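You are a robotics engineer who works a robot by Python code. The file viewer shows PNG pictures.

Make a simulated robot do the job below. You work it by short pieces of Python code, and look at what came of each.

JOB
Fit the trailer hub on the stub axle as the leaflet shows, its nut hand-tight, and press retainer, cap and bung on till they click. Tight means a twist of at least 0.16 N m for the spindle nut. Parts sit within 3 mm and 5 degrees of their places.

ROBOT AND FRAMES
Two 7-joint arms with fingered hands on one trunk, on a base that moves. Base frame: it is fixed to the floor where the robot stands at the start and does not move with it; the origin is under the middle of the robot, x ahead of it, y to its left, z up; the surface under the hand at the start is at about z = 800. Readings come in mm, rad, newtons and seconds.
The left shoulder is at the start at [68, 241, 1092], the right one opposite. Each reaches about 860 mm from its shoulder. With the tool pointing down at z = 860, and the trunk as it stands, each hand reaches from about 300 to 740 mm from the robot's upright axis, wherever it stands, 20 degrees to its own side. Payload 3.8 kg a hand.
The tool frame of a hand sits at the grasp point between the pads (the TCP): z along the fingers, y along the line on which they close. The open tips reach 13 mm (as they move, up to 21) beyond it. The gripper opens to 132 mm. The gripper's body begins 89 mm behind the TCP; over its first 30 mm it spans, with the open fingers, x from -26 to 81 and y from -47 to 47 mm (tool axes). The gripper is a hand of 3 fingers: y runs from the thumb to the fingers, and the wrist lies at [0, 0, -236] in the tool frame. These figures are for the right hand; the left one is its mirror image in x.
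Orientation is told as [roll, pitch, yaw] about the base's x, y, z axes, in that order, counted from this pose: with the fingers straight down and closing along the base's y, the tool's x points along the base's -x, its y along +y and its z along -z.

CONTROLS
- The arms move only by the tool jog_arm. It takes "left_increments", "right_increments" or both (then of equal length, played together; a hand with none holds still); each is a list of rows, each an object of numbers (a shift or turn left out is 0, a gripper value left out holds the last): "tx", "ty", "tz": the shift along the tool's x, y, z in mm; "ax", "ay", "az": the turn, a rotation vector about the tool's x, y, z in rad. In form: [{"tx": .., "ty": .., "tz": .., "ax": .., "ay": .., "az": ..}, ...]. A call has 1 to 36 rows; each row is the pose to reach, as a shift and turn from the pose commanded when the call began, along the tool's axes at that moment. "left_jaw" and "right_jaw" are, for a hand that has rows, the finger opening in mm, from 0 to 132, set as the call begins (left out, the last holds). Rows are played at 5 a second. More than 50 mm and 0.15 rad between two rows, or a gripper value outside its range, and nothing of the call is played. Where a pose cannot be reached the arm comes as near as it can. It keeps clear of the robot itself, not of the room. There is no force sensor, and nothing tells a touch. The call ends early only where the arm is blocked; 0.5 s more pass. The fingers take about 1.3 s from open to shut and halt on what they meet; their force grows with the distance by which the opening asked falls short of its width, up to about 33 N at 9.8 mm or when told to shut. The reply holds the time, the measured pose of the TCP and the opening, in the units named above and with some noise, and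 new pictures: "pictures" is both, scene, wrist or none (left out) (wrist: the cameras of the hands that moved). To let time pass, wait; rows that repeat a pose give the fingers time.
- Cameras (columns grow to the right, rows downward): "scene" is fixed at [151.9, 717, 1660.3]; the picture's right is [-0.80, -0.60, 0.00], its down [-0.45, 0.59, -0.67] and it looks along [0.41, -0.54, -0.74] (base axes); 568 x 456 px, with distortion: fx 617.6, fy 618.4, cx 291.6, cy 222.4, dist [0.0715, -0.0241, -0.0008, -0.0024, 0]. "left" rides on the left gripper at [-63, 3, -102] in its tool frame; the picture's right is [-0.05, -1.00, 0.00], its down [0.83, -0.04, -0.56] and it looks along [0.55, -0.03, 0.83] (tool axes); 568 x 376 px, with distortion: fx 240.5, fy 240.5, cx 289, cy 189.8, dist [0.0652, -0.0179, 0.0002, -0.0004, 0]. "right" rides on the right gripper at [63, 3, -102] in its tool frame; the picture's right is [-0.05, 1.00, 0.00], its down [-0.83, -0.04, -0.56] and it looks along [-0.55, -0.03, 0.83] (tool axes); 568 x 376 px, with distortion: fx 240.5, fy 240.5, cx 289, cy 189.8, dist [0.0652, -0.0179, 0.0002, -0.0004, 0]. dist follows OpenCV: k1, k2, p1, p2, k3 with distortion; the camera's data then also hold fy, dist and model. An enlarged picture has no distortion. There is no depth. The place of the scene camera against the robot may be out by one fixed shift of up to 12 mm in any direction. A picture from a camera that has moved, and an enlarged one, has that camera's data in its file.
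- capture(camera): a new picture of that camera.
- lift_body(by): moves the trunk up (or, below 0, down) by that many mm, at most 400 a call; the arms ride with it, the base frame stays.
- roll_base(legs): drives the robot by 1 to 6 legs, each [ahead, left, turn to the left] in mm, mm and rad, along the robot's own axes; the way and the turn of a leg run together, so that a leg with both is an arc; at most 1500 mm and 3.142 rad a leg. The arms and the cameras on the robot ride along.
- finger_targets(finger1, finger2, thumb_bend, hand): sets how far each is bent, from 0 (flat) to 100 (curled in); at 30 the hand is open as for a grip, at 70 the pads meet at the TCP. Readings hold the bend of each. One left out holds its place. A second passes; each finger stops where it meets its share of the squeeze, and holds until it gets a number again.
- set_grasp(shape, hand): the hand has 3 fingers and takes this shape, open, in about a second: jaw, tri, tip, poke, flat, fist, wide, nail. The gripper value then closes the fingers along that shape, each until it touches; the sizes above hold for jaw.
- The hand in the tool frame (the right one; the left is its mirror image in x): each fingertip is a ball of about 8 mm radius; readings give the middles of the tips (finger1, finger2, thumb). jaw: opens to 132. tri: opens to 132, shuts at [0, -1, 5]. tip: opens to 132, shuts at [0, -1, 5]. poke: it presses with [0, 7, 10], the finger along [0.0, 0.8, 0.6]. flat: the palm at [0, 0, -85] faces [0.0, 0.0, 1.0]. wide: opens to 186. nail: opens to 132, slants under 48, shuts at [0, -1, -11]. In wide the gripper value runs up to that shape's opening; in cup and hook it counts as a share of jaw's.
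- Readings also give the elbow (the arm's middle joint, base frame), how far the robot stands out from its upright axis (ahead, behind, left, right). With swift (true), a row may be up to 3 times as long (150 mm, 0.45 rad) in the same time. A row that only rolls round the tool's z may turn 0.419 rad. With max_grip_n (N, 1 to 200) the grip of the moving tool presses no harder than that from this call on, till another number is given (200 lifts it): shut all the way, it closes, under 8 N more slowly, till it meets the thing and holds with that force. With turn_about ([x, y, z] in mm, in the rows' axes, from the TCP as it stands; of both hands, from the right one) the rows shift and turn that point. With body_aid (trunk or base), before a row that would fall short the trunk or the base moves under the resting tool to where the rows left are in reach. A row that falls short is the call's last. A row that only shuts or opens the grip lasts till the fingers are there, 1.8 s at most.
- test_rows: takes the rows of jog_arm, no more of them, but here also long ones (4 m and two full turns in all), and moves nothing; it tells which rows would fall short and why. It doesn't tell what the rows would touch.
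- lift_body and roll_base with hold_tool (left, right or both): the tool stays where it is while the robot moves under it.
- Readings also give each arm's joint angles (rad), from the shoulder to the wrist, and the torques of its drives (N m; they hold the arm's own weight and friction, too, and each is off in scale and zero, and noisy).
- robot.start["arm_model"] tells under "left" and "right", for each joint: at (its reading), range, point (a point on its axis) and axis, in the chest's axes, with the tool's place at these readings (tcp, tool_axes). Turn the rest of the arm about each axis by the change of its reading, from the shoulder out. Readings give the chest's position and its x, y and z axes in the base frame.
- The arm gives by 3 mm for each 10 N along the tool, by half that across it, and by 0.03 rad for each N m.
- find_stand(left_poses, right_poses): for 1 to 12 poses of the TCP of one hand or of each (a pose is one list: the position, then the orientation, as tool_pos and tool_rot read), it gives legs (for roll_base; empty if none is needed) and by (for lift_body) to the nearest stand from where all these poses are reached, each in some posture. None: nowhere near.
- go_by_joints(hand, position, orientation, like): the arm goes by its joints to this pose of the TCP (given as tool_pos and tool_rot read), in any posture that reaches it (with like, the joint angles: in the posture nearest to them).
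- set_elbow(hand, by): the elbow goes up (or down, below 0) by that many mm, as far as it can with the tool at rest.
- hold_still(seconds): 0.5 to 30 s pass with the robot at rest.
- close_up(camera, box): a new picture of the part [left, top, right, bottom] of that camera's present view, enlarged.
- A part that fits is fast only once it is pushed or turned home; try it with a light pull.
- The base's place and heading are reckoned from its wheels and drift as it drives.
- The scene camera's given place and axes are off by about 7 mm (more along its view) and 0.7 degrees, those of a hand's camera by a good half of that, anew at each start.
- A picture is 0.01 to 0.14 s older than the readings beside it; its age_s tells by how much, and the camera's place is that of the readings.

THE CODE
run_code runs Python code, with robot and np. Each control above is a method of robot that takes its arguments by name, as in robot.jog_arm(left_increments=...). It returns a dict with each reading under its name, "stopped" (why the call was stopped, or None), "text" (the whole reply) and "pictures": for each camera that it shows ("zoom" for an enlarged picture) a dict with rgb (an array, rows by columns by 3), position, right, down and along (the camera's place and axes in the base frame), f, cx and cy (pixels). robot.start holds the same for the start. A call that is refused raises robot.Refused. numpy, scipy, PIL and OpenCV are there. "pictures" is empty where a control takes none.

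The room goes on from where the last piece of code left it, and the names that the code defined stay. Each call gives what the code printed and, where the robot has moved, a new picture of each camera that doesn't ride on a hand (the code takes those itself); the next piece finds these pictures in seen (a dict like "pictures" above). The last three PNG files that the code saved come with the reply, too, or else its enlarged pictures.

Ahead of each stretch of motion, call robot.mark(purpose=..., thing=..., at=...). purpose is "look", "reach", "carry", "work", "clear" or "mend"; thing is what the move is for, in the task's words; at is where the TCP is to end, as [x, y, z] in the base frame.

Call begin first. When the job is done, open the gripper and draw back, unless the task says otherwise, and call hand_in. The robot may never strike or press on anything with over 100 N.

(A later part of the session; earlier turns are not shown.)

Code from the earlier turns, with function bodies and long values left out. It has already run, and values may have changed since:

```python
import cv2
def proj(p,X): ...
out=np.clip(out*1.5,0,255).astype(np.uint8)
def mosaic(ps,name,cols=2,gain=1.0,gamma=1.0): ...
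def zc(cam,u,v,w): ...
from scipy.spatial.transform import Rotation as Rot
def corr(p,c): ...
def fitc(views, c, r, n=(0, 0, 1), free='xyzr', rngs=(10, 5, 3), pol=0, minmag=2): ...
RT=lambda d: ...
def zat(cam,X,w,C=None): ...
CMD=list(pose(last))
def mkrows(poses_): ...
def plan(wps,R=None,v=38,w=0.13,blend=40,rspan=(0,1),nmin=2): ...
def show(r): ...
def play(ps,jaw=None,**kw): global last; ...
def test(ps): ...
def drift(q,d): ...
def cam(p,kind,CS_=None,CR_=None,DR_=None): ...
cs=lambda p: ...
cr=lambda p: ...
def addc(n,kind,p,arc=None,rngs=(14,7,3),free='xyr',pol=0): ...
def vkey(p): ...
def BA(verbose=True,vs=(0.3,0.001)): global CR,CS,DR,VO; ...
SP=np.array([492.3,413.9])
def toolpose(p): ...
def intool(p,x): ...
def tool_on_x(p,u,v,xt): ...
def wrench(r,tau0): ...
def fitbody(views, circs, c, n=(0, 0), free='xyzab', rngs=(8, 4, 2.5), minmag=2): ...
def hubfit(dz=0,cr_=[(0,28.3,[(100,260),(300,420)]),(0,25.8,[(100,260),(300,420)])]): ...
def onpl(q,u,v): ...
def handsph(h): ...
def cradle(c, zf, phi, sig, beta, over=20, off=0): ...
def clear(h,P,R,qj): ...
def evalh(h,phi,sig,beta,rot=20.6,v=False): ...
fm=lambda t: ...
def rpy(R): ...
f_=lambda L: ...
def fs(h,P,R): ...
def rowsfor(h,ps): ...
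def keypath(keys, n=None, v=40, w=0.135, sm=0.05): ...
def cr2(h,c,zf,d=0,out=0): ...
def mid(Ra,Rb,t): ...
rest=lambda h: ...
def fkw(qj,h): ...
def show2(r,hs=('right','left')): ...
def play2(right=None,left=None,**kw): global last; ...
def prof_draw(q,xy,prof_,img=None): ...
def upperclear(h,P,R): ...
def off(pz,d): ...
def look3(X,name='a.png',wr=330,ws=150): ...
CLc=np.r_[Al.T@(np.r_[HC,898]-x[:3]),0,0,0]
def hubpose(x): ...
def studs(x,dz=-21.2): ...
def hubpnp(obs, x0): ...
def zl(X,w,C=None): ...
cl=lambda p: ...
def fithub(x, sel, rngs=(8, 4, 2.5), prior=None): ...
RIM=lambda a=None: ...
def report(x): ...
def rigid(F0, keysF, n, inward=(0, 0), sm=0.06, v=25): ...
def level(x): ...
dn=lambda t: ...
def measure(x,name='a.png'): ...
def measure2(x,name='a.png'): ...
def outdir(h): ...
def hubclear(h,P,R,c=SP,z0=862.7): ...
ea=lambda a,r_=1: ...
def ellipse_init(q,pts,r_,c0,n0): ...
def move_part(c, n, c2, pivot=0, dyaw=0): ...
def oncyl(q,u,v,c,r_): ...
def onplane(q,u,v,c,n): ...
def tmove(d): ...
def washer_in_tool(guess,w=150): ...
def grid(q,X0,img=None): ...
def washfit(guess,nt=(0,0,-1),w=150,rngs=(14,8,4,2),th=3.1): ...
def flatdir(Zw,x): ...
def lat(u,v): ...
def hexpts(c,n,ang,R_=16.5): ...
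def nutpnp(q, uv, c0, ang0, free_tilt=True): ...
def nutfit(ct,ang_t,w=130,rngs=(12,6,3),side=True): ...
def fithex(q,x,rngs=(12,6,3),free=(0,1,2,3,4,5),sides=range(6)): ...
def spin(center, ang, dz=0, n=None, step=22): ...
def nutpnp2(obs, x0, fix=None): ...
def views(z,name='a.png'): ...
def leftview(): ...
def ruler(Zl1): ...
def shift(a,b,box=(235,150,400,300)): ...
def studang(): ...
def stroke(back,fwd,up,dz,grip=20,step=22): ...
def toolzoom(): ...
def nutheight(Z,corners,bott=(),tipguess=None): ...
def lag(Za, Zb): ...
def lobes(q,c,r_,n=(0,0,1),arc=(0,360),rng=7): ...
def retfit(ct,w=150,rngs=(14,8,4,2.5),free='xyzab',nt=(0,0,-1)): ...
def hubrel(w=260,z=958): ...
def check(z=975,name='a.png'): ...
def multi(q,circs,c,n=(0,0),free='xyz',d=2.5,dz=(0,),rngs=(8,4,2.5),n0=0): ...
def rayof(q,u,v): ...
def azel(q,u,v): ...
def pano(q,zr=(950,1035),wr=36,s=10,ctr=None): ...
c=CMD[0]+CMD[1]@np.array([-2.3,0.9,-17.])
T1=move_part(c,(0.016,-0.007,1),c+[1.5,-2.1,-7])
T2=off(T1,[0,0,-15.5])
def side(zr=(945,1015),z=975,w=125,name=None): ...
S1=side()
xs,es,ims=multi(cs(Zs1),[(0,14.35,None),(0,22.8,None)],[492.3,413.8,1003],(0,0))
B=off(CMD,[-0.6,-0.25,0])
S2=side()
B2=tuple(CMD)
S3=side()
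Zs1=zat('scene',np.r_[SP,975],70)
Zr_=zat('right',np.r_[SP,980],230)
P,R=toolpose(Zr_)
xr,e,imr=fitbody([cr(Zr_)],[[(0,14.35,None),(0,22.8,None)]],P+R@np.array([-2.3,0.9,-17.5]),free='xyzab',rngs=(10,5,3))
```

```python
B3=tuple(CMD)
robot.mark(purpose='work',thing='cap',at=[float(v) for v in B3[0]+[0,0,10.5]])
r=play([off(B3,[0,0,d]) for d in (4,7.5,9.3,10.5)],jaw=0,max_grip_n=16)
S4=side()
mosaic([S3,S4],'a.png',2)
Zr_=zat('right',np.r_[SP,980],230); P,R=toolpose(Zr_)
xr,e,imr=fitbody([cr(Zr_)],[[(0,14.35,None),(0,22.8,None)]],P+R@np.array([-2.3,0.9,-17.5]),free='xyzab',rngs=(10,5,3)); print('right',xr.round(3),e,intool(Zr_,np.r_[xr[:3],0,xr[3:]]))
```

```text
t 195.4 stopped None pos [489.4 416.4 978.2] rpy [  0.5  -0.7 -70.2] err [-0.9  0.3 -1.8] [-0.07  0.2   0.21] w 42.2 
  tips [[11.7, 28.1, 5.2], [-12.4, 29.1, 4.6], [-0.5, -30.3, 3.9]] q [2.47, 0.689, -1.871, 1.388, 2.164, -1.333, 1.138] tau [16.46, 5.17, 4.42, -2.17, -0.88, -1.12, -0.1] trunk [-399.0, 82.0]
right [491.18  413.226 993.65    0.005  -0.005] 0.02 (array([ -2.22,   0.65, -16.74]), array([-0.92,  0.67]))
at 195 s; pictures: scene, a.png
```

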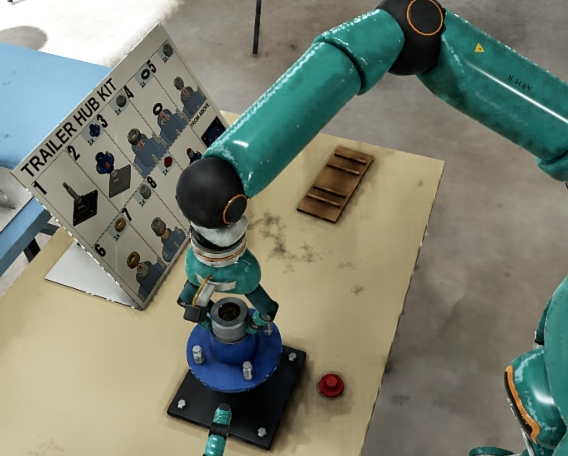

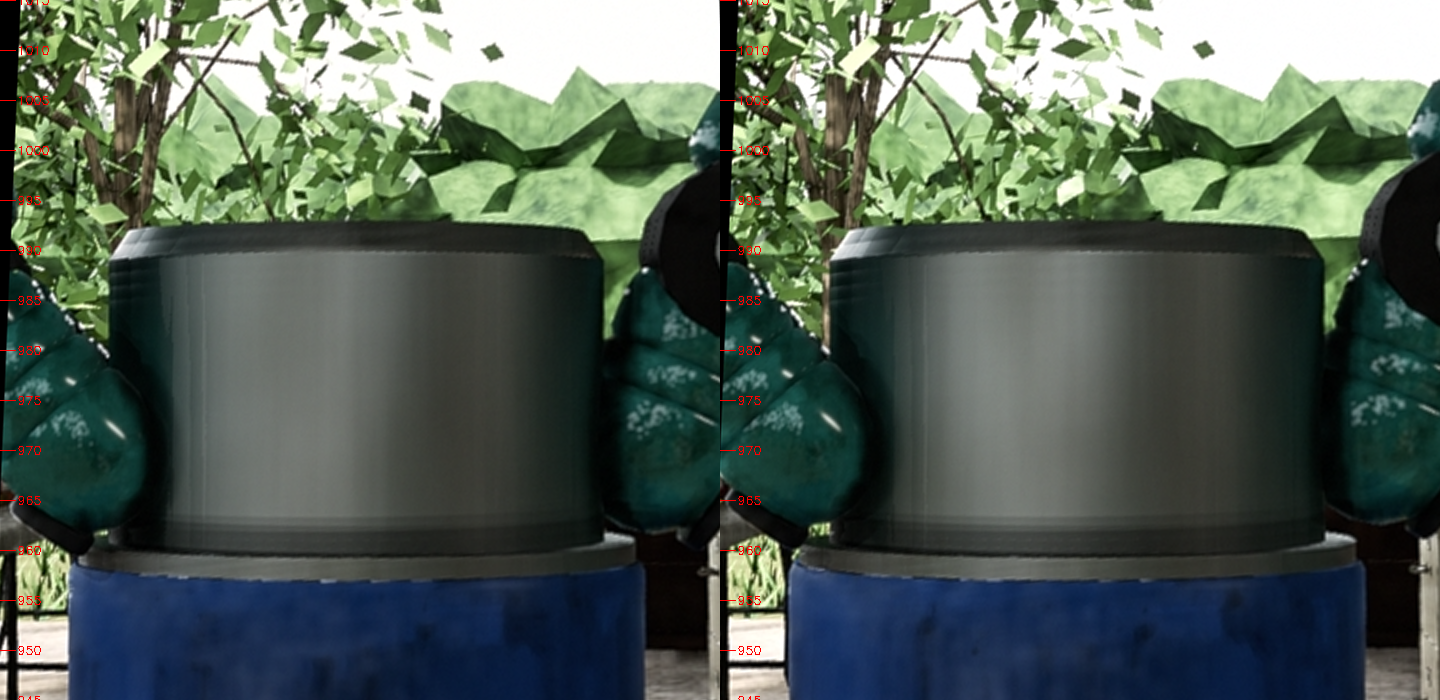

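```python
r=play([off(CMD,[0,0,1.5])])
S5=side()
Zb=zat('scene',np.r_[378,335,810],44); qb=cs(Zb)
xk,ek,ik,_=fitc([(qb,None)],[378.1,336.6,819],7.97,free='xyr',rngs=(12,6,3)); print('knob top',xk.round(2),ek)
ab=np.degrees(np.arctan2(qb['position'][1]-336,qb['position'][0]-378))
xb,eb,ib,_=fitc([(qb,(ab-60,ab+60))],np.r_[xk[:2],809],xk[3],free='z',rngs=(14,6,3)); print('knob base',xb.round(2),eb)
xd,ed,idk,_=fitc([(qb,(ab+100,ab+260))],np.r_[xk[:2],809],18,free='zr',rngs=(14,6,3)); print('disc top',xd.round(2),ed)
xe,ee,ie,_=fitc([(qb,(ab-70,ab+70))],np.r_[xk[:2],805],19,free='zr',rngs=(14,6,3)); print('disc bottom',xe.round(2),ee)
mosaic([S5,ik[0],ib[0],idk[0],ie[0]],'a.png',2)
```

```text
t 195.9 stopped None pos [489.7 417.7 977.8] rpy [  0.5  -0.7 -70.2] err [-0.6  1.6 -3.7] [-0.07  0.2   0.21] w 41.6 
  tips [[11.7, 28.1, 5.2], [-12.3, 29.9, 4.5], [-0.1, -29.5, 4.5]] q [2.471, 0.693, -1.871, 1.393, 2.164, -1.335, 1.14] tau [18.97, 6.23, 5.02, -2.07, -0.74, -1.15, -0.01] trunk [-399.0, 82.0]
knob top [378.29 336.5  819.     7.95   0.     0.  ] 0.012
knob base [378.29 336.5  810.37   7.95   0.     0.  ] 0.041
disc top [378.29 336.5  808.96  17.95   0.     0.  ] 0.028
disc bottom [378.29 336.5  810.    21.24   0.     0.  ] 0.104
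at 196 s; pictures: scene
```

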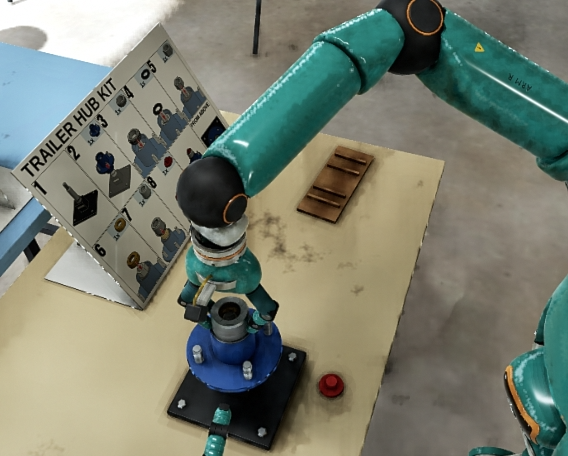

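```python
mosaic([S5,idk[0]],'a.png',2)
Zbr=zat('right',np.r_[378,336,810],70); 
lf=cv2.resize(out[530:900,610:900],None,fx=2.4,fy=2.4,interpolation=cv2.INTER_CUBIC)
Zbl=None
p=robot.capture(camera='left')['pictures']['left']; print(proj(corr(p,CLc),np.r_[378,336,810]))
mosaic([lf,Zbr],'b.png',2,gamma=0.7)
print(robot.start['text'][:200])
```

```text
[[243.728 176.211]]
clock: 0.0
left_tool_pos: [257.3, 269.8, 1156.1]
left_tool_rot: [0.0, 0.001, 0.0]
left_width: 132.1
left_shape: jaw
left_bend: [30.0, 30.0, 30.0]
left_fingertips: [[-12.6, 74.6, 4.9], [12.1, 73.8, 5.6
at 196 s; pictures: a.png, b.png
```

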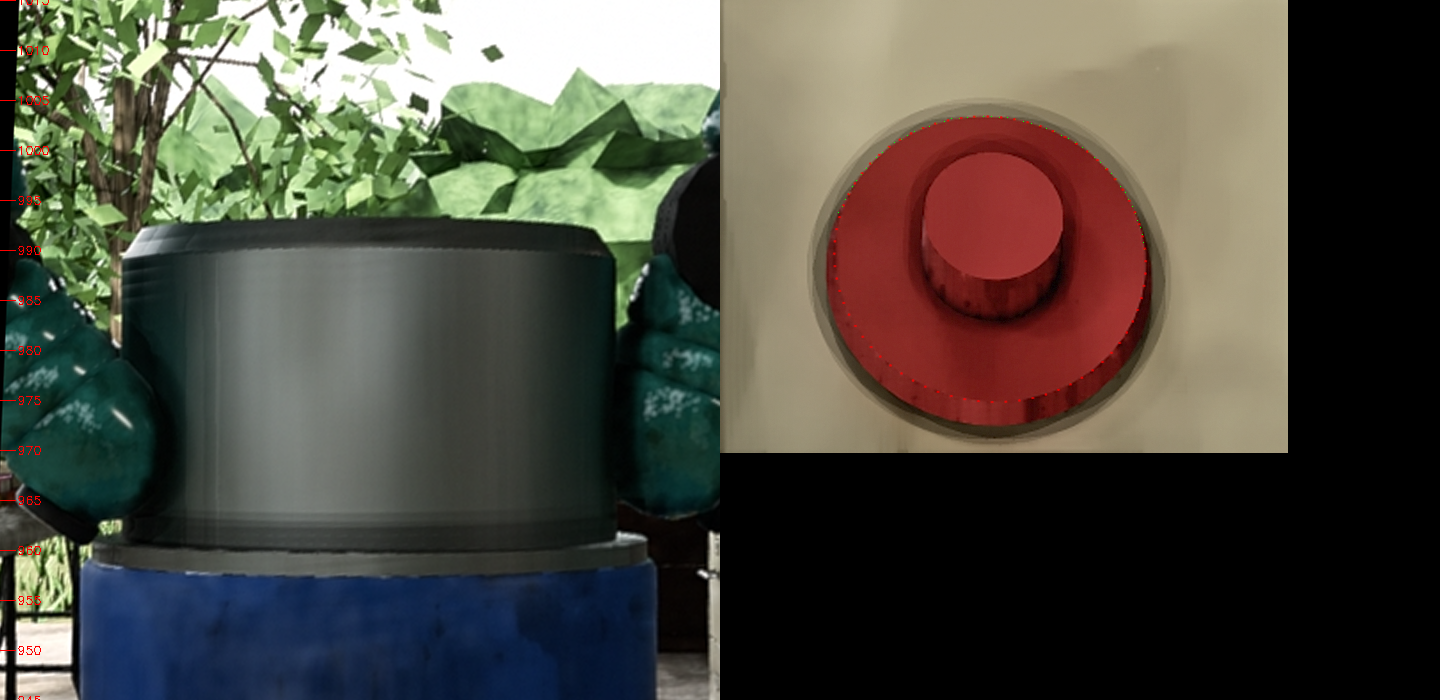

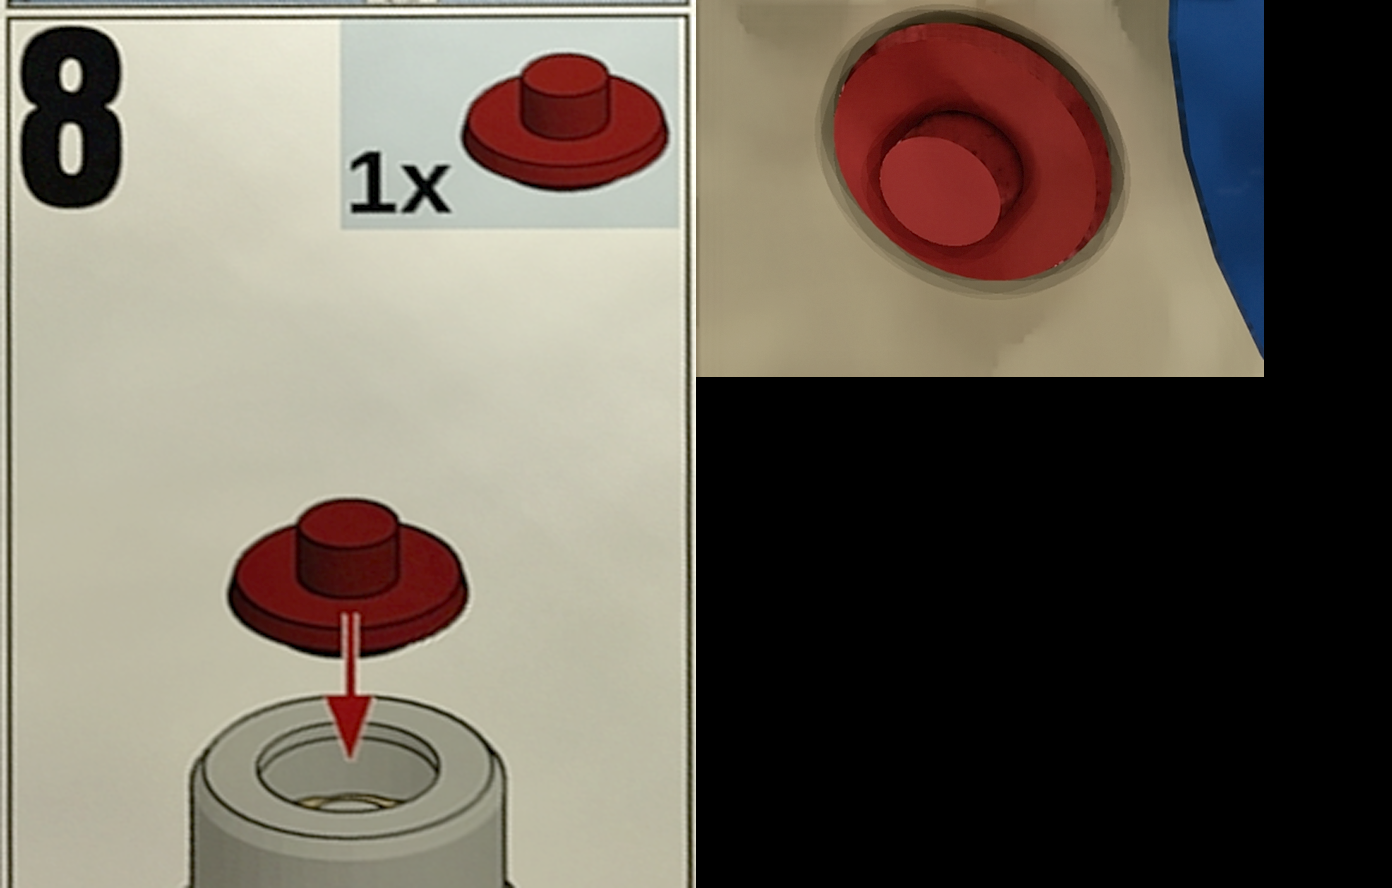

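```python
Zbl=zl(np.r_[378,336,808],50); mosaic([Zbl],'a.png',1,gamma=0.6)
bc=np.array([378.3,336.5,819.])
Rb=RT(-70.4)@Rot.from_rotvec([np.radians(-2),0,0]).as_matrix()
print('thumb/finger tip offsets',(Rb@np.array([0,-14,3.7])).round(2),(Rb@np.array([0,13,5])).round(2))
Pb=np.r_[bc[:2]+[-1.8,3.2],823.5]-np.r_[(Rb@np.array([-1.5,2.6,8]))[:2],0]
ps=keypath([tuple(CMD),off(CMD,[0,0,45]),(np.r_[Pb[:2]+[25,17],1015],Rb),(np.r_[Pb[:2]+[-5,-3],950],Rb),(Pb+[0,0,25],Rb)],v=45,w=0.14,sm=0.035)
for p,_ in ps: print(p.round(0))
test(ps+[(Pb,Rb)])
```

```text
thumb/finger tip offsets [-13.06  -4.65  -4.19] [12.4   4.42 -4.54]
[490. 416. 998.]
[ 485.  413. 1023.]
[ 454.  393. 1022.]
[ 420.  371. 1018.]
[ 393.  353. 1002.]
[376. 342. 967.]
[369. 338. 929.]
[371. 339. 889.]
[373. 340. 862.]
[373. 340. 848.]
every row is in reach
right fingertips at the last pose, as now bent (base frame): [[396.0, 360.0, 819.0], [406.0, 338.0, 819.0], [346.0, 329.0, 818.0]]
at 196 s; pictures: scene, a.png
```

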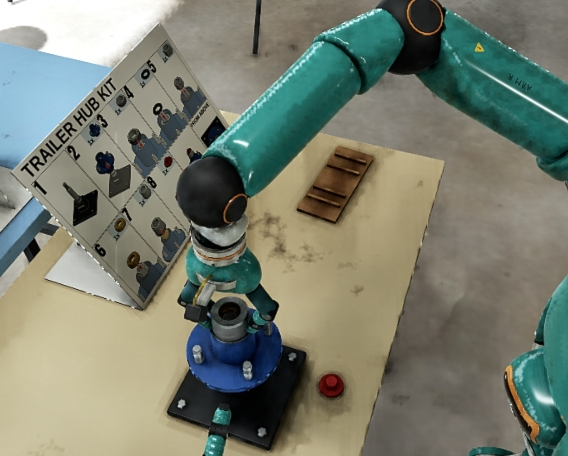

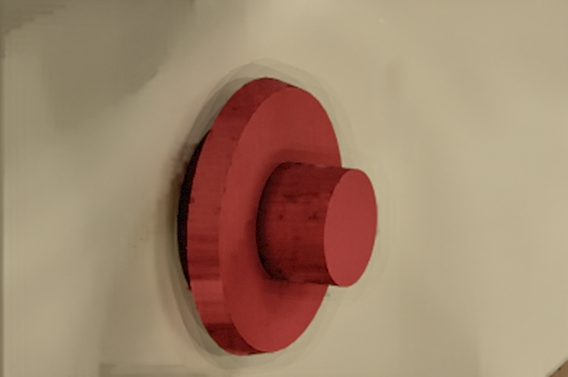

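```python
robot.mark(purpose='clear',thing='cap',at=[float(v) for v in CMD[0]+[0,0,42]])
r=play([off(CMD,[0,0,-2])],jaw=62)
r=play([off(CMD,[0,0,16]),off(CMD,[0,0,36]),off(CMD,[-2,-1,44])])
robot.mark(purpose='reach',thing='bung',at=[float(v) for v in Pb])
ps=keypath([tuple(CMD),(np.r_[Pb[:2]+[15,10],1015],Rb),(np.r_[Pb[:2]+[-9,-6],950],Rb),(np.r_[Pb[:2]+[-7,-5],872],Rb),(Pb+[0,0,22],Rb)],v=45,w=0.14,sm=0.035)
r=play(ps,jaw=26)
Zb=zat('right',bc+[0,0,-5],120); P,R=toolpose(Zb)
xb,e,imb=multi(cr(Zb),[(0,7.95,None),(-10,17.95,None)],bc+[-1.7,1,0],free='xyz',d=2,dz=(-1,1.5)); print(xb.round(2),e,'tool',(R.T@(xb[:3]-P)).round(2),'rel',(xb[:3]-P).round(2))
Zs=zat('scene',np.r_[410,360,870],190); Zbl=zl(np.r_[378,336,820],90)
mosaic([imb,Zs,Zbl,side()],'a.png',2)
```

```text
t 196.6 stopped None pos [489.5 415.5 978.3] rpy [  0.6  -0.7 -70.3] err [-0.8 -0.6 -1.2] [-0.04  0.09  0.1 ] w 47.0 
  tips [[12.0, 31.1, 5.0], [-11.3, 32.1, 6.3], [-0.3, -33.1, 4.1]] q [2.47, 0.693, -1.869, 1.389, 2.162, -1.337, 1.141] tau [16.58, 3.95, 4.57, -1.01, -0.12, -0.21, -0.08] trunk [-399.0, 82.0]
t 197.7 stopped None pos [ 487.7  413.9 1022.6] rpy [  0.6  -0.7 -70.3] err [-0.6 -1.2 -0.9] [-0.04  0.09  0.1 ] w 61.2 
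  tips [[11.5, 39.1, 4.9], [-12.2, 37.6, 5.7], [0.3, -39.9, 4.0]] q [2.532, 0.703, -1.848, 1.346, 2.208, -1.422, 1.115] tau [15.35, 3.26, 5.0, -1.25, -0.05, -0.03, -0.09] trunk [-399.0, 82.0]
t 200.0 stopped None pos [373.9 340.3 845.7] rpy [  1.9   0.1 -70.3] err [0.6 0.2 0.2] [0.07 0.14 0.1 ] w 25.9 
  tips [[12.2, 21.0, 5.4], [-12.0, 21.4, 4.7], [-0.3, -21.8, 2.8]] q [2.454, 0.724, -2.053, 2.051, 1.824, -0.878, 1.709] tau [12.49, 2.77, 4.67, -0.72, -0.22, 0.03, -0.16] trunk [-399.0, 82.0]
[377.09 337.29 817.96   0.     0.  ] 0.034 tool [-3.94  0.91 26.71] rel [  3.03  -3.04 -26.67]
at 200 s; pictures: scene, a.png
```

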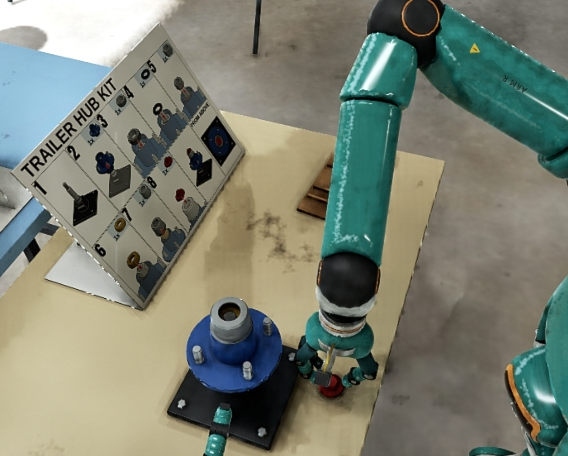

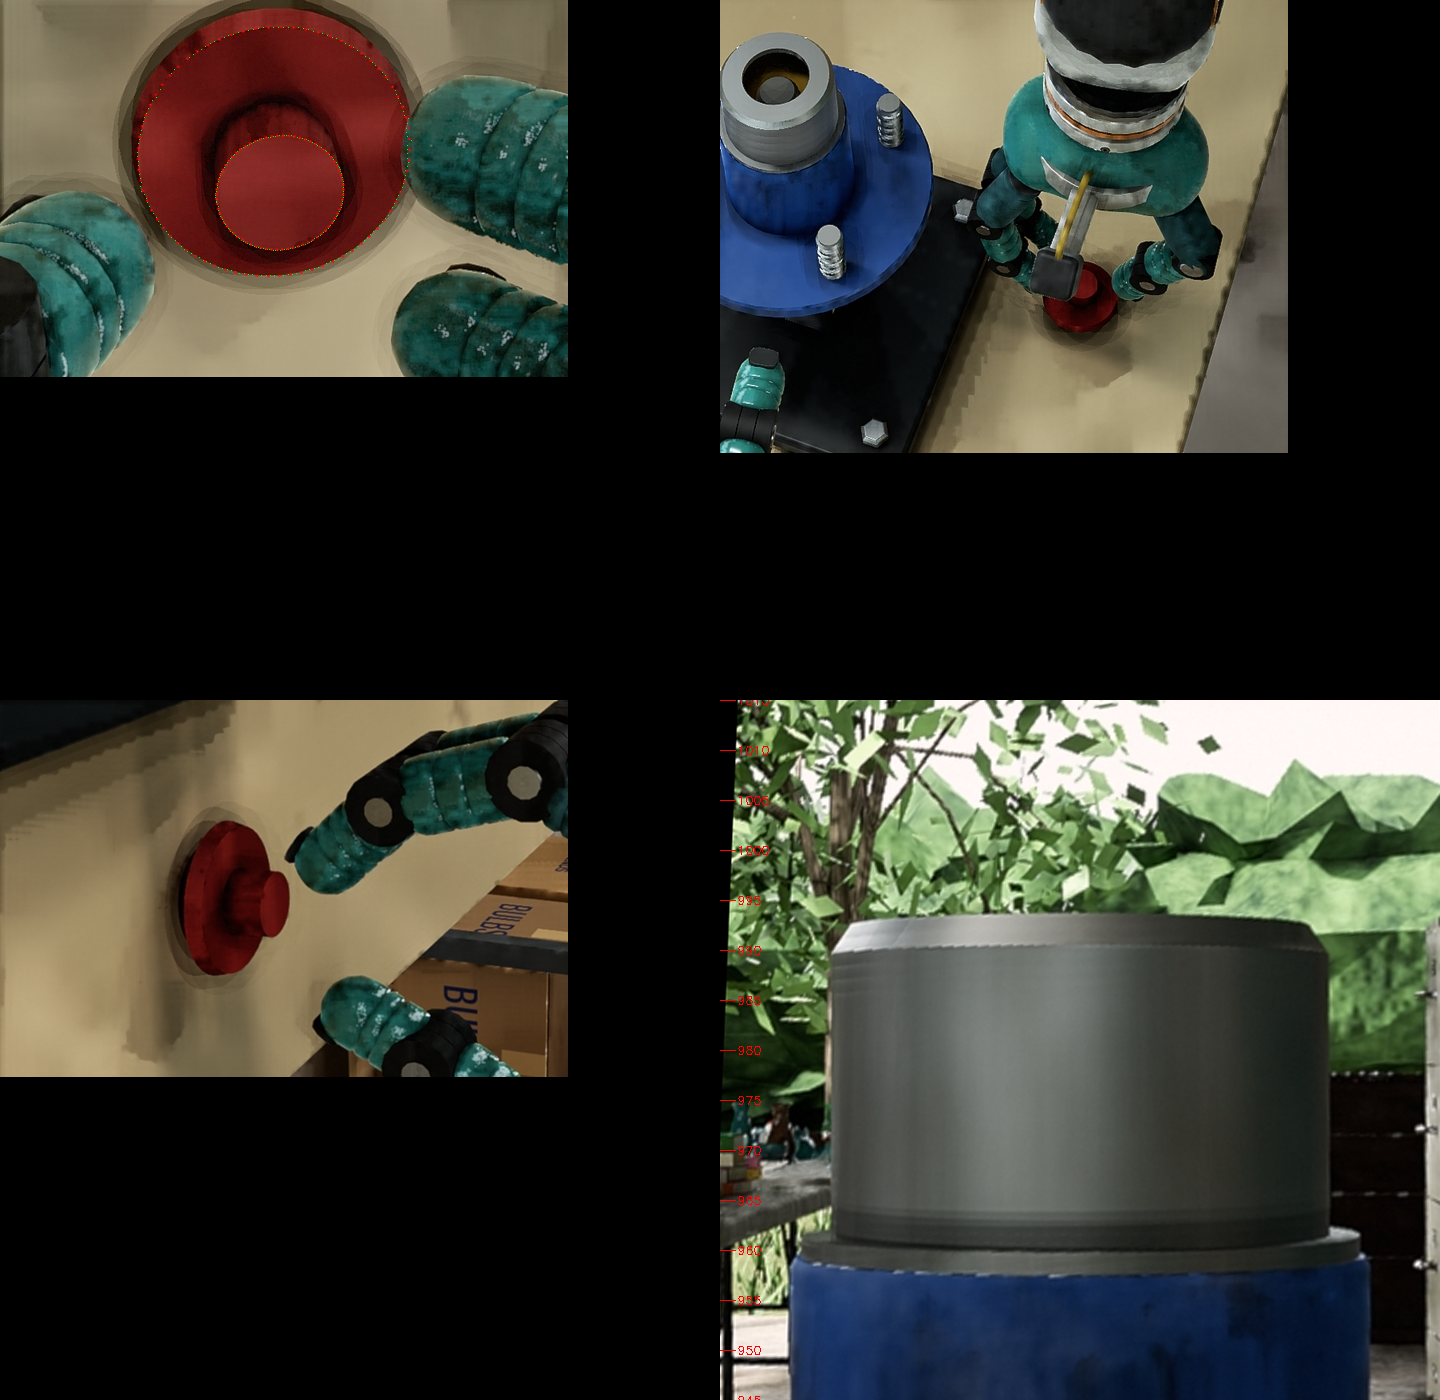

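```python
K=CMD[0]+(xb[:3]-P)
Rb=RT(-70.4)@Rot.from_rotvec([np.radians(-4),0,0]).as_matrix()
Pt=np.r_[K[:2]-(Rb@np.array([-1.5,2.4,4.5]))[:2],K[2]-10+0.1-(Rb@np.array([0,12,13.5]))[2]]
print(Pt.round(1))
robot.mark(purpose='reach',thing='bung',at=[float(v) for v in Pt])
r=play([(Pt+[0,0,13],Rb),(Pt+[0,0,4],Rb),(Pt,Rb)],jaw=22)
Zb=zat('right',bc+[0,0,-5],140); P,R=toolpose(Zb)
xb2,e,imb=multi(cr(Zb),[(0,7.95,None),(-10,17.95,[(70,160)]),(-10,17.95,[(250,310)])],xb[:3],free='xyz',d=1,dz=(0,)); print(xb2.round(2),e,'tool',(R.T@(xb2[:3]-P)).round(2),'rel',(xb2[:3]-P).round(2))
Zbl=zl(np.r_[378,336,812],56)
mosaic([imb,Zbl],'a.png',2,gamma=0.7)
```

```text
[373.3 337.6 821.6]
t 201.1 stopped None pos [373.1 336.8 821.4] rpy [  3.8  -0.1 -70.4] err [-0.2 -0.8 -0.2] [-0.11  0.13 -0.02] w 20.9 
  tips [[11.7, 18.5, 5.1], [-11.7, 18.5, 6.2], [-0.4, -20.0, 3.5]] q [2.454, 0.684, -2.108, 2.08, 1.717, -0.815, 1.813] tau [12.55, 2.18, 3.69, 0.07, -0.08, 0.08, -0.03] trunk [-399.0, 82.0]
[376.67 337.67 819.37   0.     0.  ] 0.031 tool [-0.37  3.71  3.5 ] rel [ 3.85  0.98 -3.22]
at 201 s; pictures: scene, a.png
```

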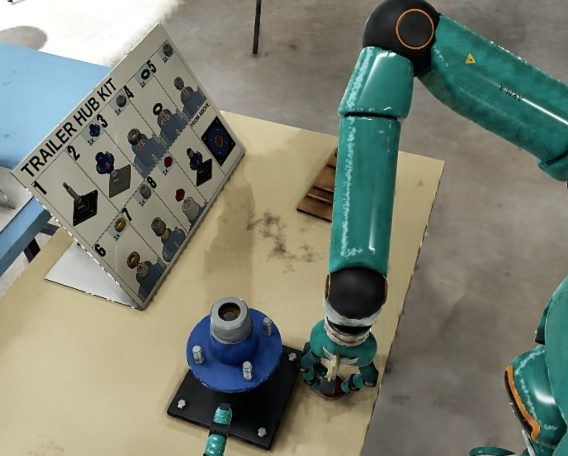

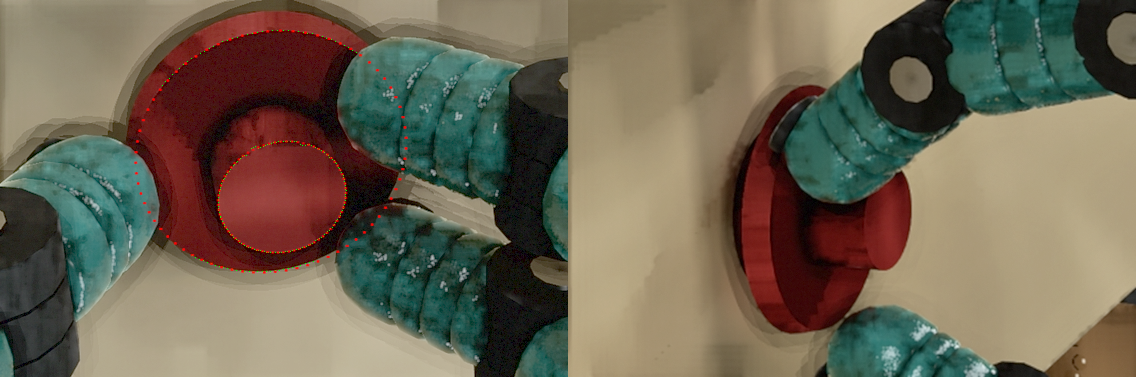

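```python
r=play([tuple(CMD)],jaw=0,max_grip_n=8)
Zb=zat('right',bc+[0,0,-5],140); P,R=toolpose(Zb)
xb2,e,imb=multi(cr(Zb),[(0,7.95,None),(-10,17.95,[(75,165)]),(-10,17.95,[(250,300)])],xb2[:3],free='xyzab',d=1,dz=(0,)); print(xb2.round(3),e,'tool',intool(Zb,np.r_[xb2[:3],0,xb2[3:]]))
Zbl=zl(np.r_[378,336,812],64)
mosaic([imb,Zbl],'a.png',2,gamma=0.7)
```

```text
t 202.2 stopped None pos [372.9 337.2 824.8] rpy [  3.8  -0.1 -70.4] err [-0.4 -0.4  3.2] [-0.11  0.13 -0.02] w 3.3 
  tips [[11.6, 13.1, 6.3], [-11.7, 11.9, 5.4], [-0.6, -12.9, 4.7]] q [2.456, 0.686, -2.107, 2.08, 1.723, -0.819, 1.808] tau [11.81, 2.44, 3.44, -0.24, -0.29, 0.02, 0.03] trunk [-399.0, 82.0]
[375.682 337.303 819.668  -0.014  -0.021] 0.031 tool (array([-0.37,  3.23,  5.01]), array([-0.72,  2.81]))
at 202 s; pictures: scene, a.png
```

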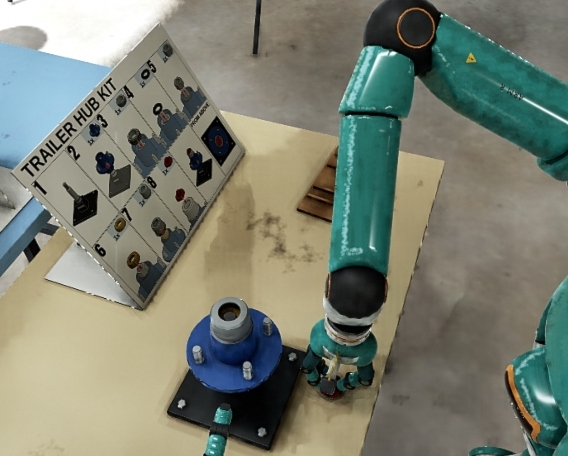

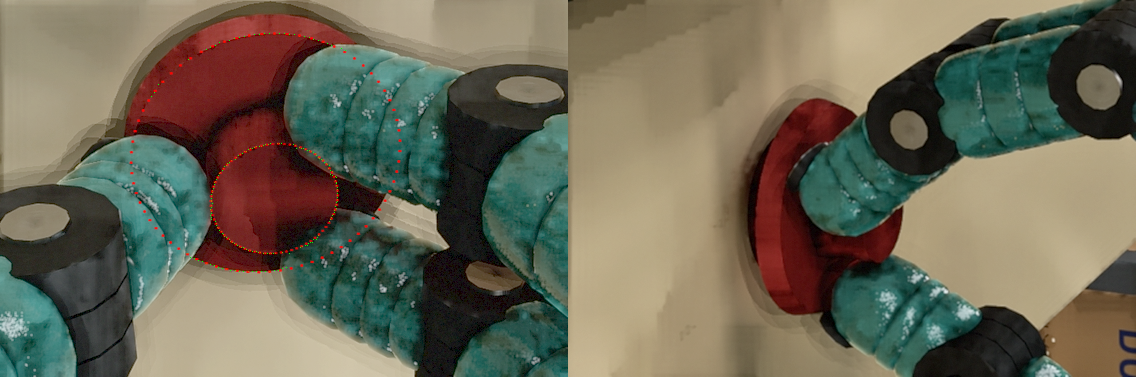

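```python
Zb0=zc('right',290,175,140)
robot.mark(purpose='carry',thing='bung',at=[490.,417.,1012.])
r=play([off(CMD,[0,0,5]),off(CMD,[-1,-0.7,13]),off(CMD,[-3,-2,22])])
Zb=zat('right',CMD[0]+[2,1,-10],140); P,R=toolpose(Zb)
xb3,e,imb=multi(cr(Zb),[(0,7.95,None),(-10,17.95,[(75,165)]),(-10,17.95,[(250,300)])],P+R@np.array([-0.4,3.2,5.0]),free='xyzab',d=1,dz=(0,)); print(xb3.round(3),e,'tool',intool(Zb,np.r_[xb3[:3],0,xb3[3:]]))
Zbl=zl(np.r_[374,335,834],64)
mosaic([imb,Zbl],'a.png',2,gamma=0.7)
```

```text
t 203.3 stopped None pos [369.8 333.8 843.7] rpy [  4.    0.  -70.3] err [-0.5 -1.8  0.1] [-0.02  0.04  0.1 ] w 5.6 
  tips [[12.3, 11.5, 4.8], [-12.1, 11.4, 5.3], [0.0, -12.0, 3.8]] q [2.491, 0.719, -2.079, 2.107, 1.761, -0.85, 1.794] tau [13.16, 2.83, 4.19, -0.05, 0.0, -0.14, -0.07] trunk [-399.0, 82.0]
[371.98  333.566 838.867  -0.062  -0.033] 0.044 tool (array([-0.67,  2.48,  4.47]), array([-0.52,  0.06]))
at 203 s; pictures: scene, a.png
```

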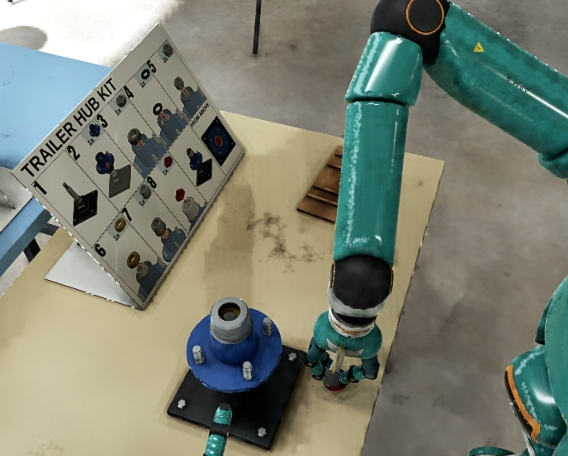

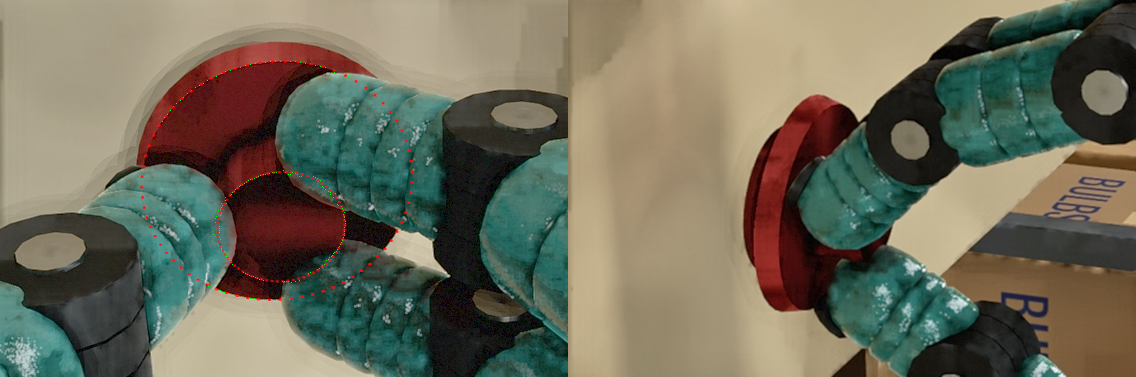

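```python
Rh=RT(-70.4)
Pg=np.r_[491.5,414.8,1023.]-np.r_[(Rh@np.array([-0.6,2.5,0]))[:2],0]
ps=keypath([tuple(CMD),(np.r_[366,333,880.],CMD[1]),(np.r_[368,334,965.],CMD[1]),(np.r_[410,362,1036.],Rh),(Pg+[-6,-4,15],Rh),(Pg,Rh)],v=36,w=0.14,sm=0.035)
for p,_ in ps: print(p.round(0))
robot.mark(purpose='carry',thing='bung',at=[float(v) for v in Pg])
r=play(ps)
S6=side((975,1035),1000,110)
Zr_=zat('right',np.r_[SP,1003],170); P,R=toolpose(Zr_)
xb4,e,imb=multi(cr(Zr_),[(0,7.95,None),(-10,17.95,[(75,165)]),(-10,17.95,[(250,300)])],P+R@np.array([-0.67,2.5,4.5]),free='xyzab',d=1,dz=(0,)); print(xb4.round(3),e,'tool',intool(Zr_,np.r_[xb4[:3],0,xb4[3:]]))
Zs1=zat('scene',np.r_[SP,1000],55)
mosaic([S6,imb,Zs1],'a.png',2,gamma=0.8)
```

```text
[369. 335. 857.]
[366. 333. 884.]
[367. 333. 918.]
[368. 334. 952.]
[378. 341. 982.]
[ 395.  352. 1010.]
[ 413.  364. 1033.]
[ 440.  382. 1037.]
[ 468.  401. 1037.]
[ 484.  411. 1031.]
[ 489.  415. 1023.]
t 205.9 stopped None pos [ 490.6  412.2 1023. ] rpy [ -0.2  -0.1 -70.4] err [ 1.7 -2.3  0. ] [-0.11  0.14  0.04] w 6.4 
  tips [[12.2, 10.0, 5.0], [-12.6, 9.5, 5.7], [0.0, -12.0, 3.8]] q [2.527, 0.705, -1.857, 1.332, 2.227, -1.419, 1.091] tau [15.39, 3.74, 4.55, -1.31, -0.17, 0.04, 0.0] trunk [-399.0, 82.0]
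[ 491.464  412.584 1018.817   -0.008   -0.02 ] 0.05 tool (array([-0.69,  2.11,  4.19]), array([-0.92, -1.07]))
at 206 s; pictures: scene, a.png
```

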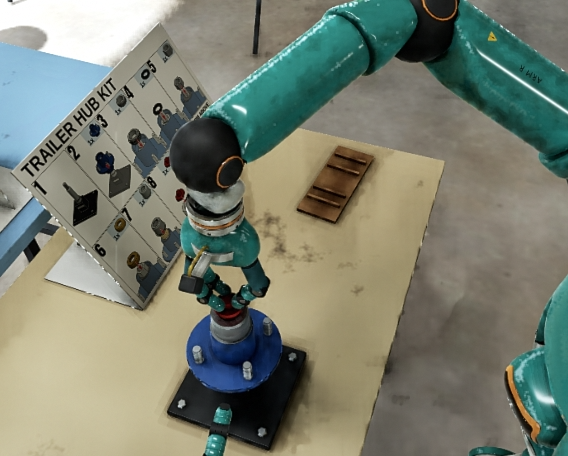

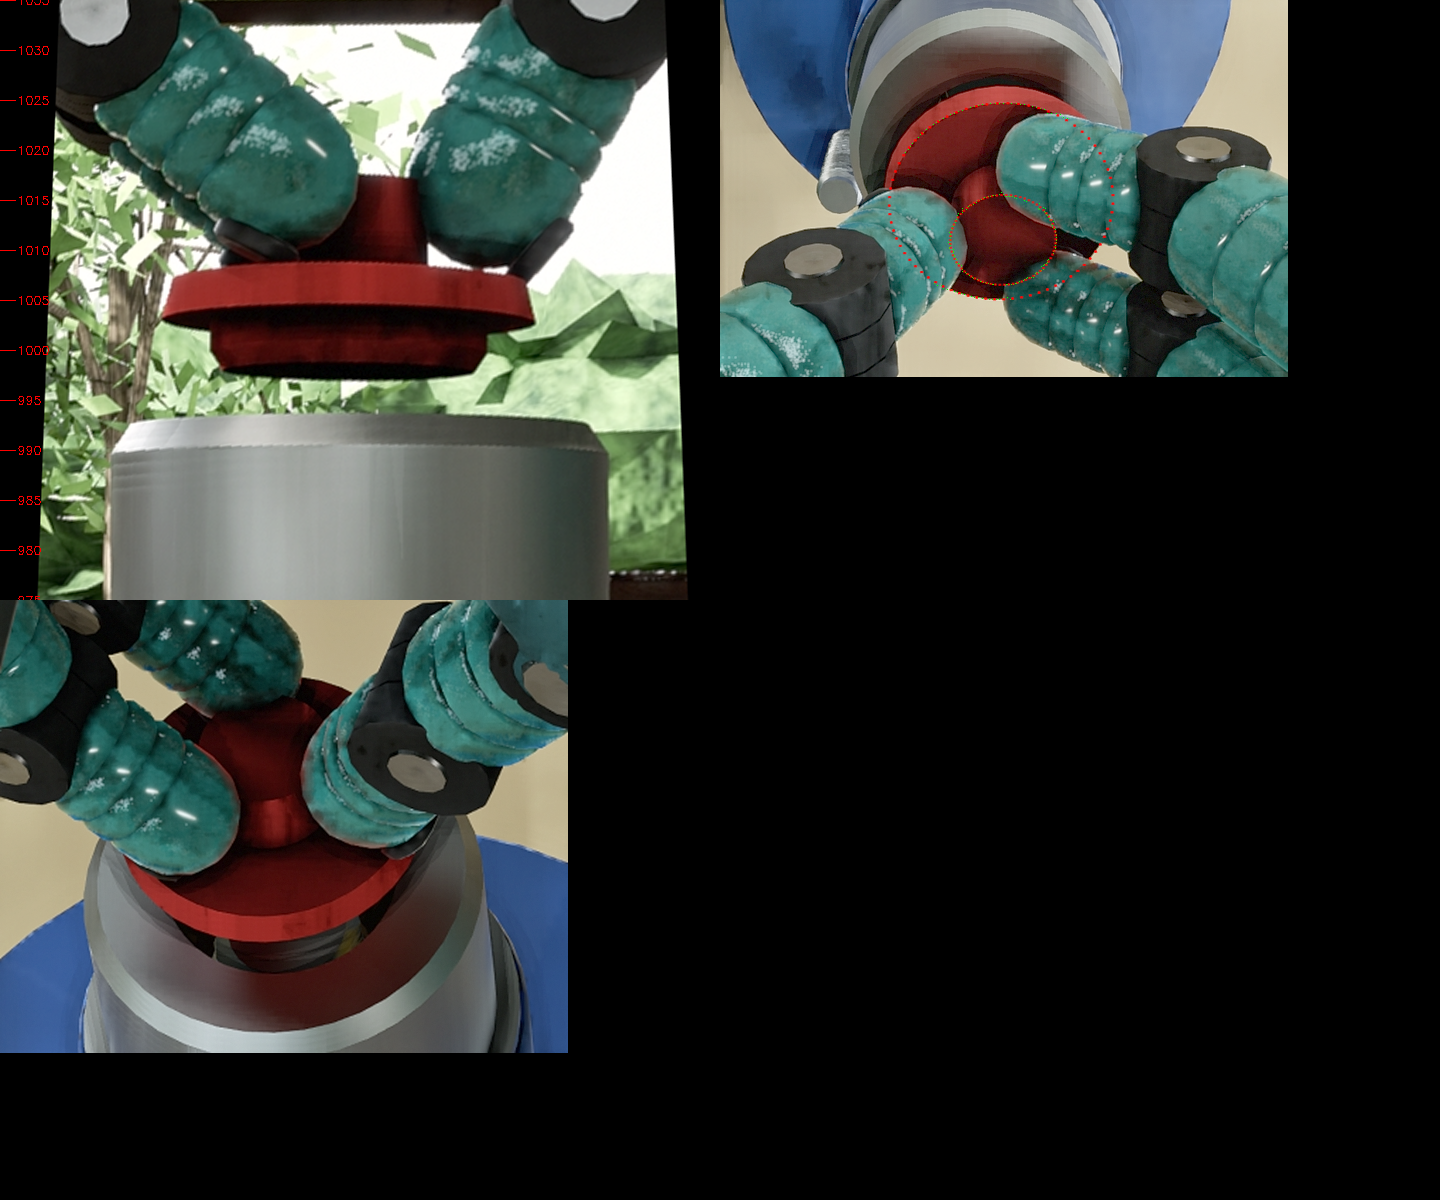

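```python
a0=109.6
zt=xb4[2]-10-14.1
xc,ec,ic=multi(cr(Zr_),[(0,22.8,[(a0-60,a0+70)]),(0,14.35,[(a0-20,a0+25)])],[491,414,zt],free='xy',d=1.5,rngs=(6,3,2)); print('right cap',xc.round(2),ec,'offset',(xc[:2]-xb4[:2]).round(2))
as_=np.degrees(np.arctan2(717-414,152-492))
xcs,ecs,ics=multi(cs(Zs1),[(0,22.8,[(as_-80,as_+80)]),(0,14.35,[(as_-40,as_+40)])],np.r_[SP,993.2],free='xy',d=1,rngs=(6,3,2)); print('scene cap',xcs.round(2),ecs)
xbs,ebs,ibs=multi(cs(Zs1),[(0,17.95,[(as_-30,as_+50)]),(10,7.95,[(as_-30,as_+30),(as_+150,as_+200)])],np.r_[SP+[1,-1],1007.3],free='xy',d=1.5,rngs=(6,3,2)); print('scene bung',xbs.round(2),ebs,'offset',(xcs[:2]-xbs[:2]).round(2))
mosaic([ic,ics,ibs],'a.png',3)
```

```text
right cap [489.82 414.65 994.72   0.     0.  ] 0.019 offset [-1.65  2.07]
scene cap [492.52 413.72 993.2    0.     0.  ] 0.016
scene bung [ 491.53  414.16 1007.3     0.      0.  ] 0.034 offset [ 0.99 -0.44]
at 206 s; pictures: a.png
```

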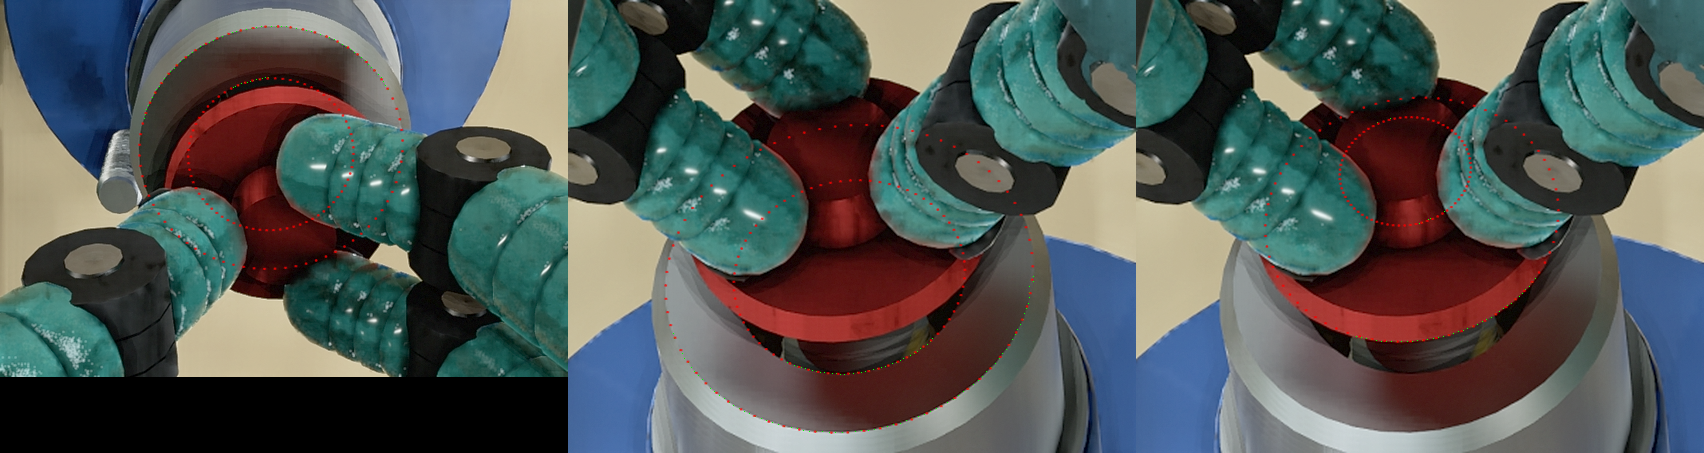

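```python
B=off(CMD,[-1.8,2.0,0])
robot.mark(purpose='carry',thing='bung',at=[float(v) for v in B[0]+[0,0,-7]])
r=play([off(B,[0,0,-d]) for d in (1.5,3.5,5.5,7)])
S7=side((975,1035),1000,110)
Zr_=zat('right',np.r_[SP,1000],170); P,R=toolpose(Zr_)
xb5,e,imb=multi(cr(Zr_),[(0,7.95,None),(-10,17.95,[(75,165)]),(-10,17.95,[(250,300)])],P+R@np.array([-0.67,2.2,4.2]),free='xyzab',d=1,dz=(0,)); print(xb5.round(3),e,'tool',intool(Zr_,np.r_[xb5[:3],0,xb5[3:]]))
xc,ec,ic=multi(cr(Zr_),[(0,22.8,[(a0-60,a0+70)])],[490.5,414,xb5[2]-17.1],free='xy',d=1.5,rngs=(6,3,2)); print('right cap',xc.round(2),ec,'offset',(xc[:2]-xb5[:2]).round(2))
mosaic([S7,imb],'a.png',2,gamma=0.8)
```

```text
t 207.1 stopped None pos [ 487.6  417.5 1015.1] rpy [ -0.1   0.  -70.4] err [ 0.5  1.  -0.9] [-0.04  0.11  0.04] w 6.4 
  tips [[12.2, 10.0, 5.0], [-12.6, 9.5, 5.7], [0.0, -12.0, 3.8]] q [2.52, 0.7, -1.857, 1.34, 2.22, -1.405, 1.103] tau [14.74, 2.74, 4.69, -1.24, -0.17, 0.09, -0.07] trunk [-399.0, 82.0]
[ 489.47   415.145 1012.032    0.028    0.018] 0.052 tool (array([-0.67,  2.35,  4.3 ]), array([0.48, 1.76]))
right cap [489.73 414.61 994.93   0.     0.  ] 0.017 offset [ 0.25 -0.53]
at 207 s; pictures: scene, a.png
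```

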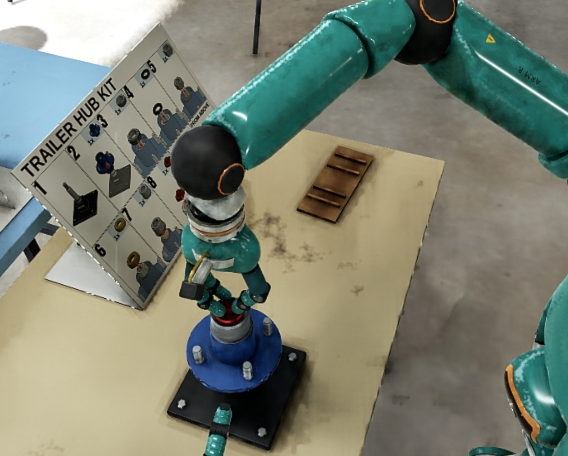

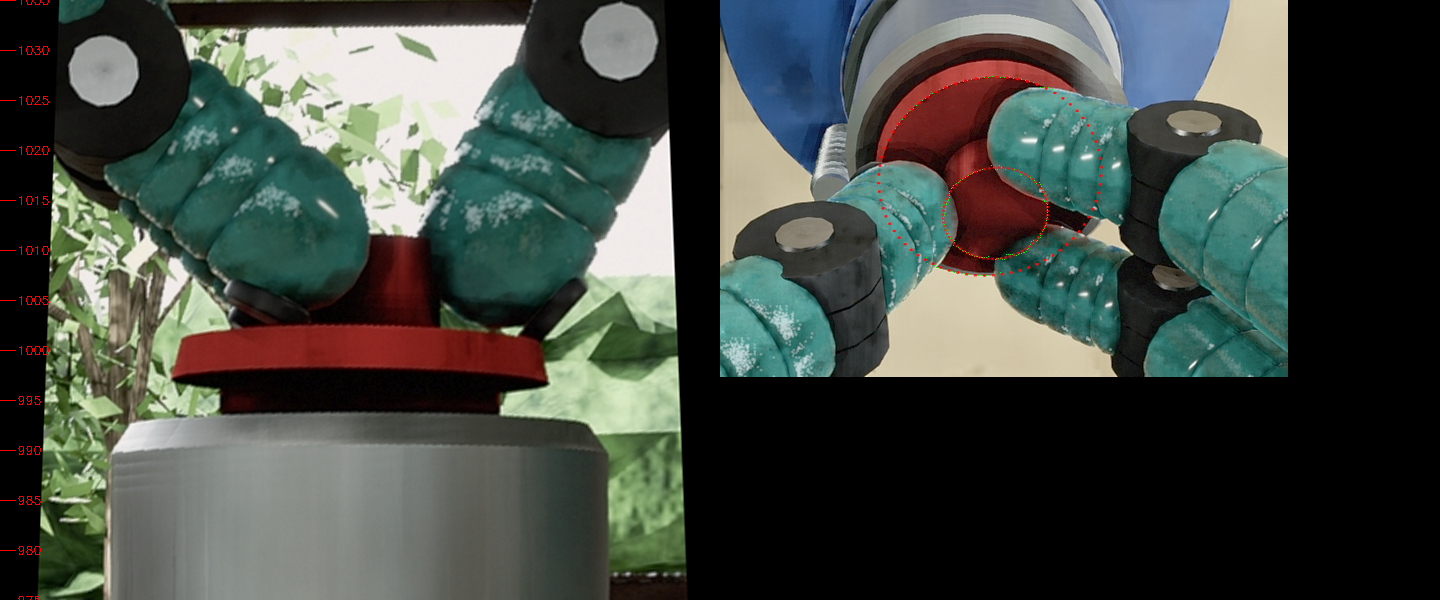

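```python
B=off(CMD,[0.3,-0.8,0])
robot.mark(purpose='work',thing='bung',at=[float(v) for v in B[0]+[0,0,-6]])
r=play([off(B,[0,0,-d]) for d in (0.5,2,4,6)])
S8=side((975,1035),1000,110)
Zs1=zat('scene',np.r_[SP,998],55)
mosaic([S8,Zs1],'a.png',2,gamma=0.8)
```

```text
t 208.1 stopped None pos [ 489.5  413.6 1011.3] rpy [ -0.1   0.  -70.4] err [ 2.1 -2.1  1.3] [-0.04  0.11  0.04] w 6.8 
  tips [[12.2, 10.0, 5.0], [-12.7, 10.6, 4.5], [-0.4, -11.2, 3.8]] q [2.513, 0.705, -1.857, 1.353, 2.213, -1.395, 1.11] tau [12.92, 2.26, 4.22, -0.86, 0.53, -0.34, -0.11] trunk [-399.0, 82.0]
at 208 s; pictures: scene, a.png
```

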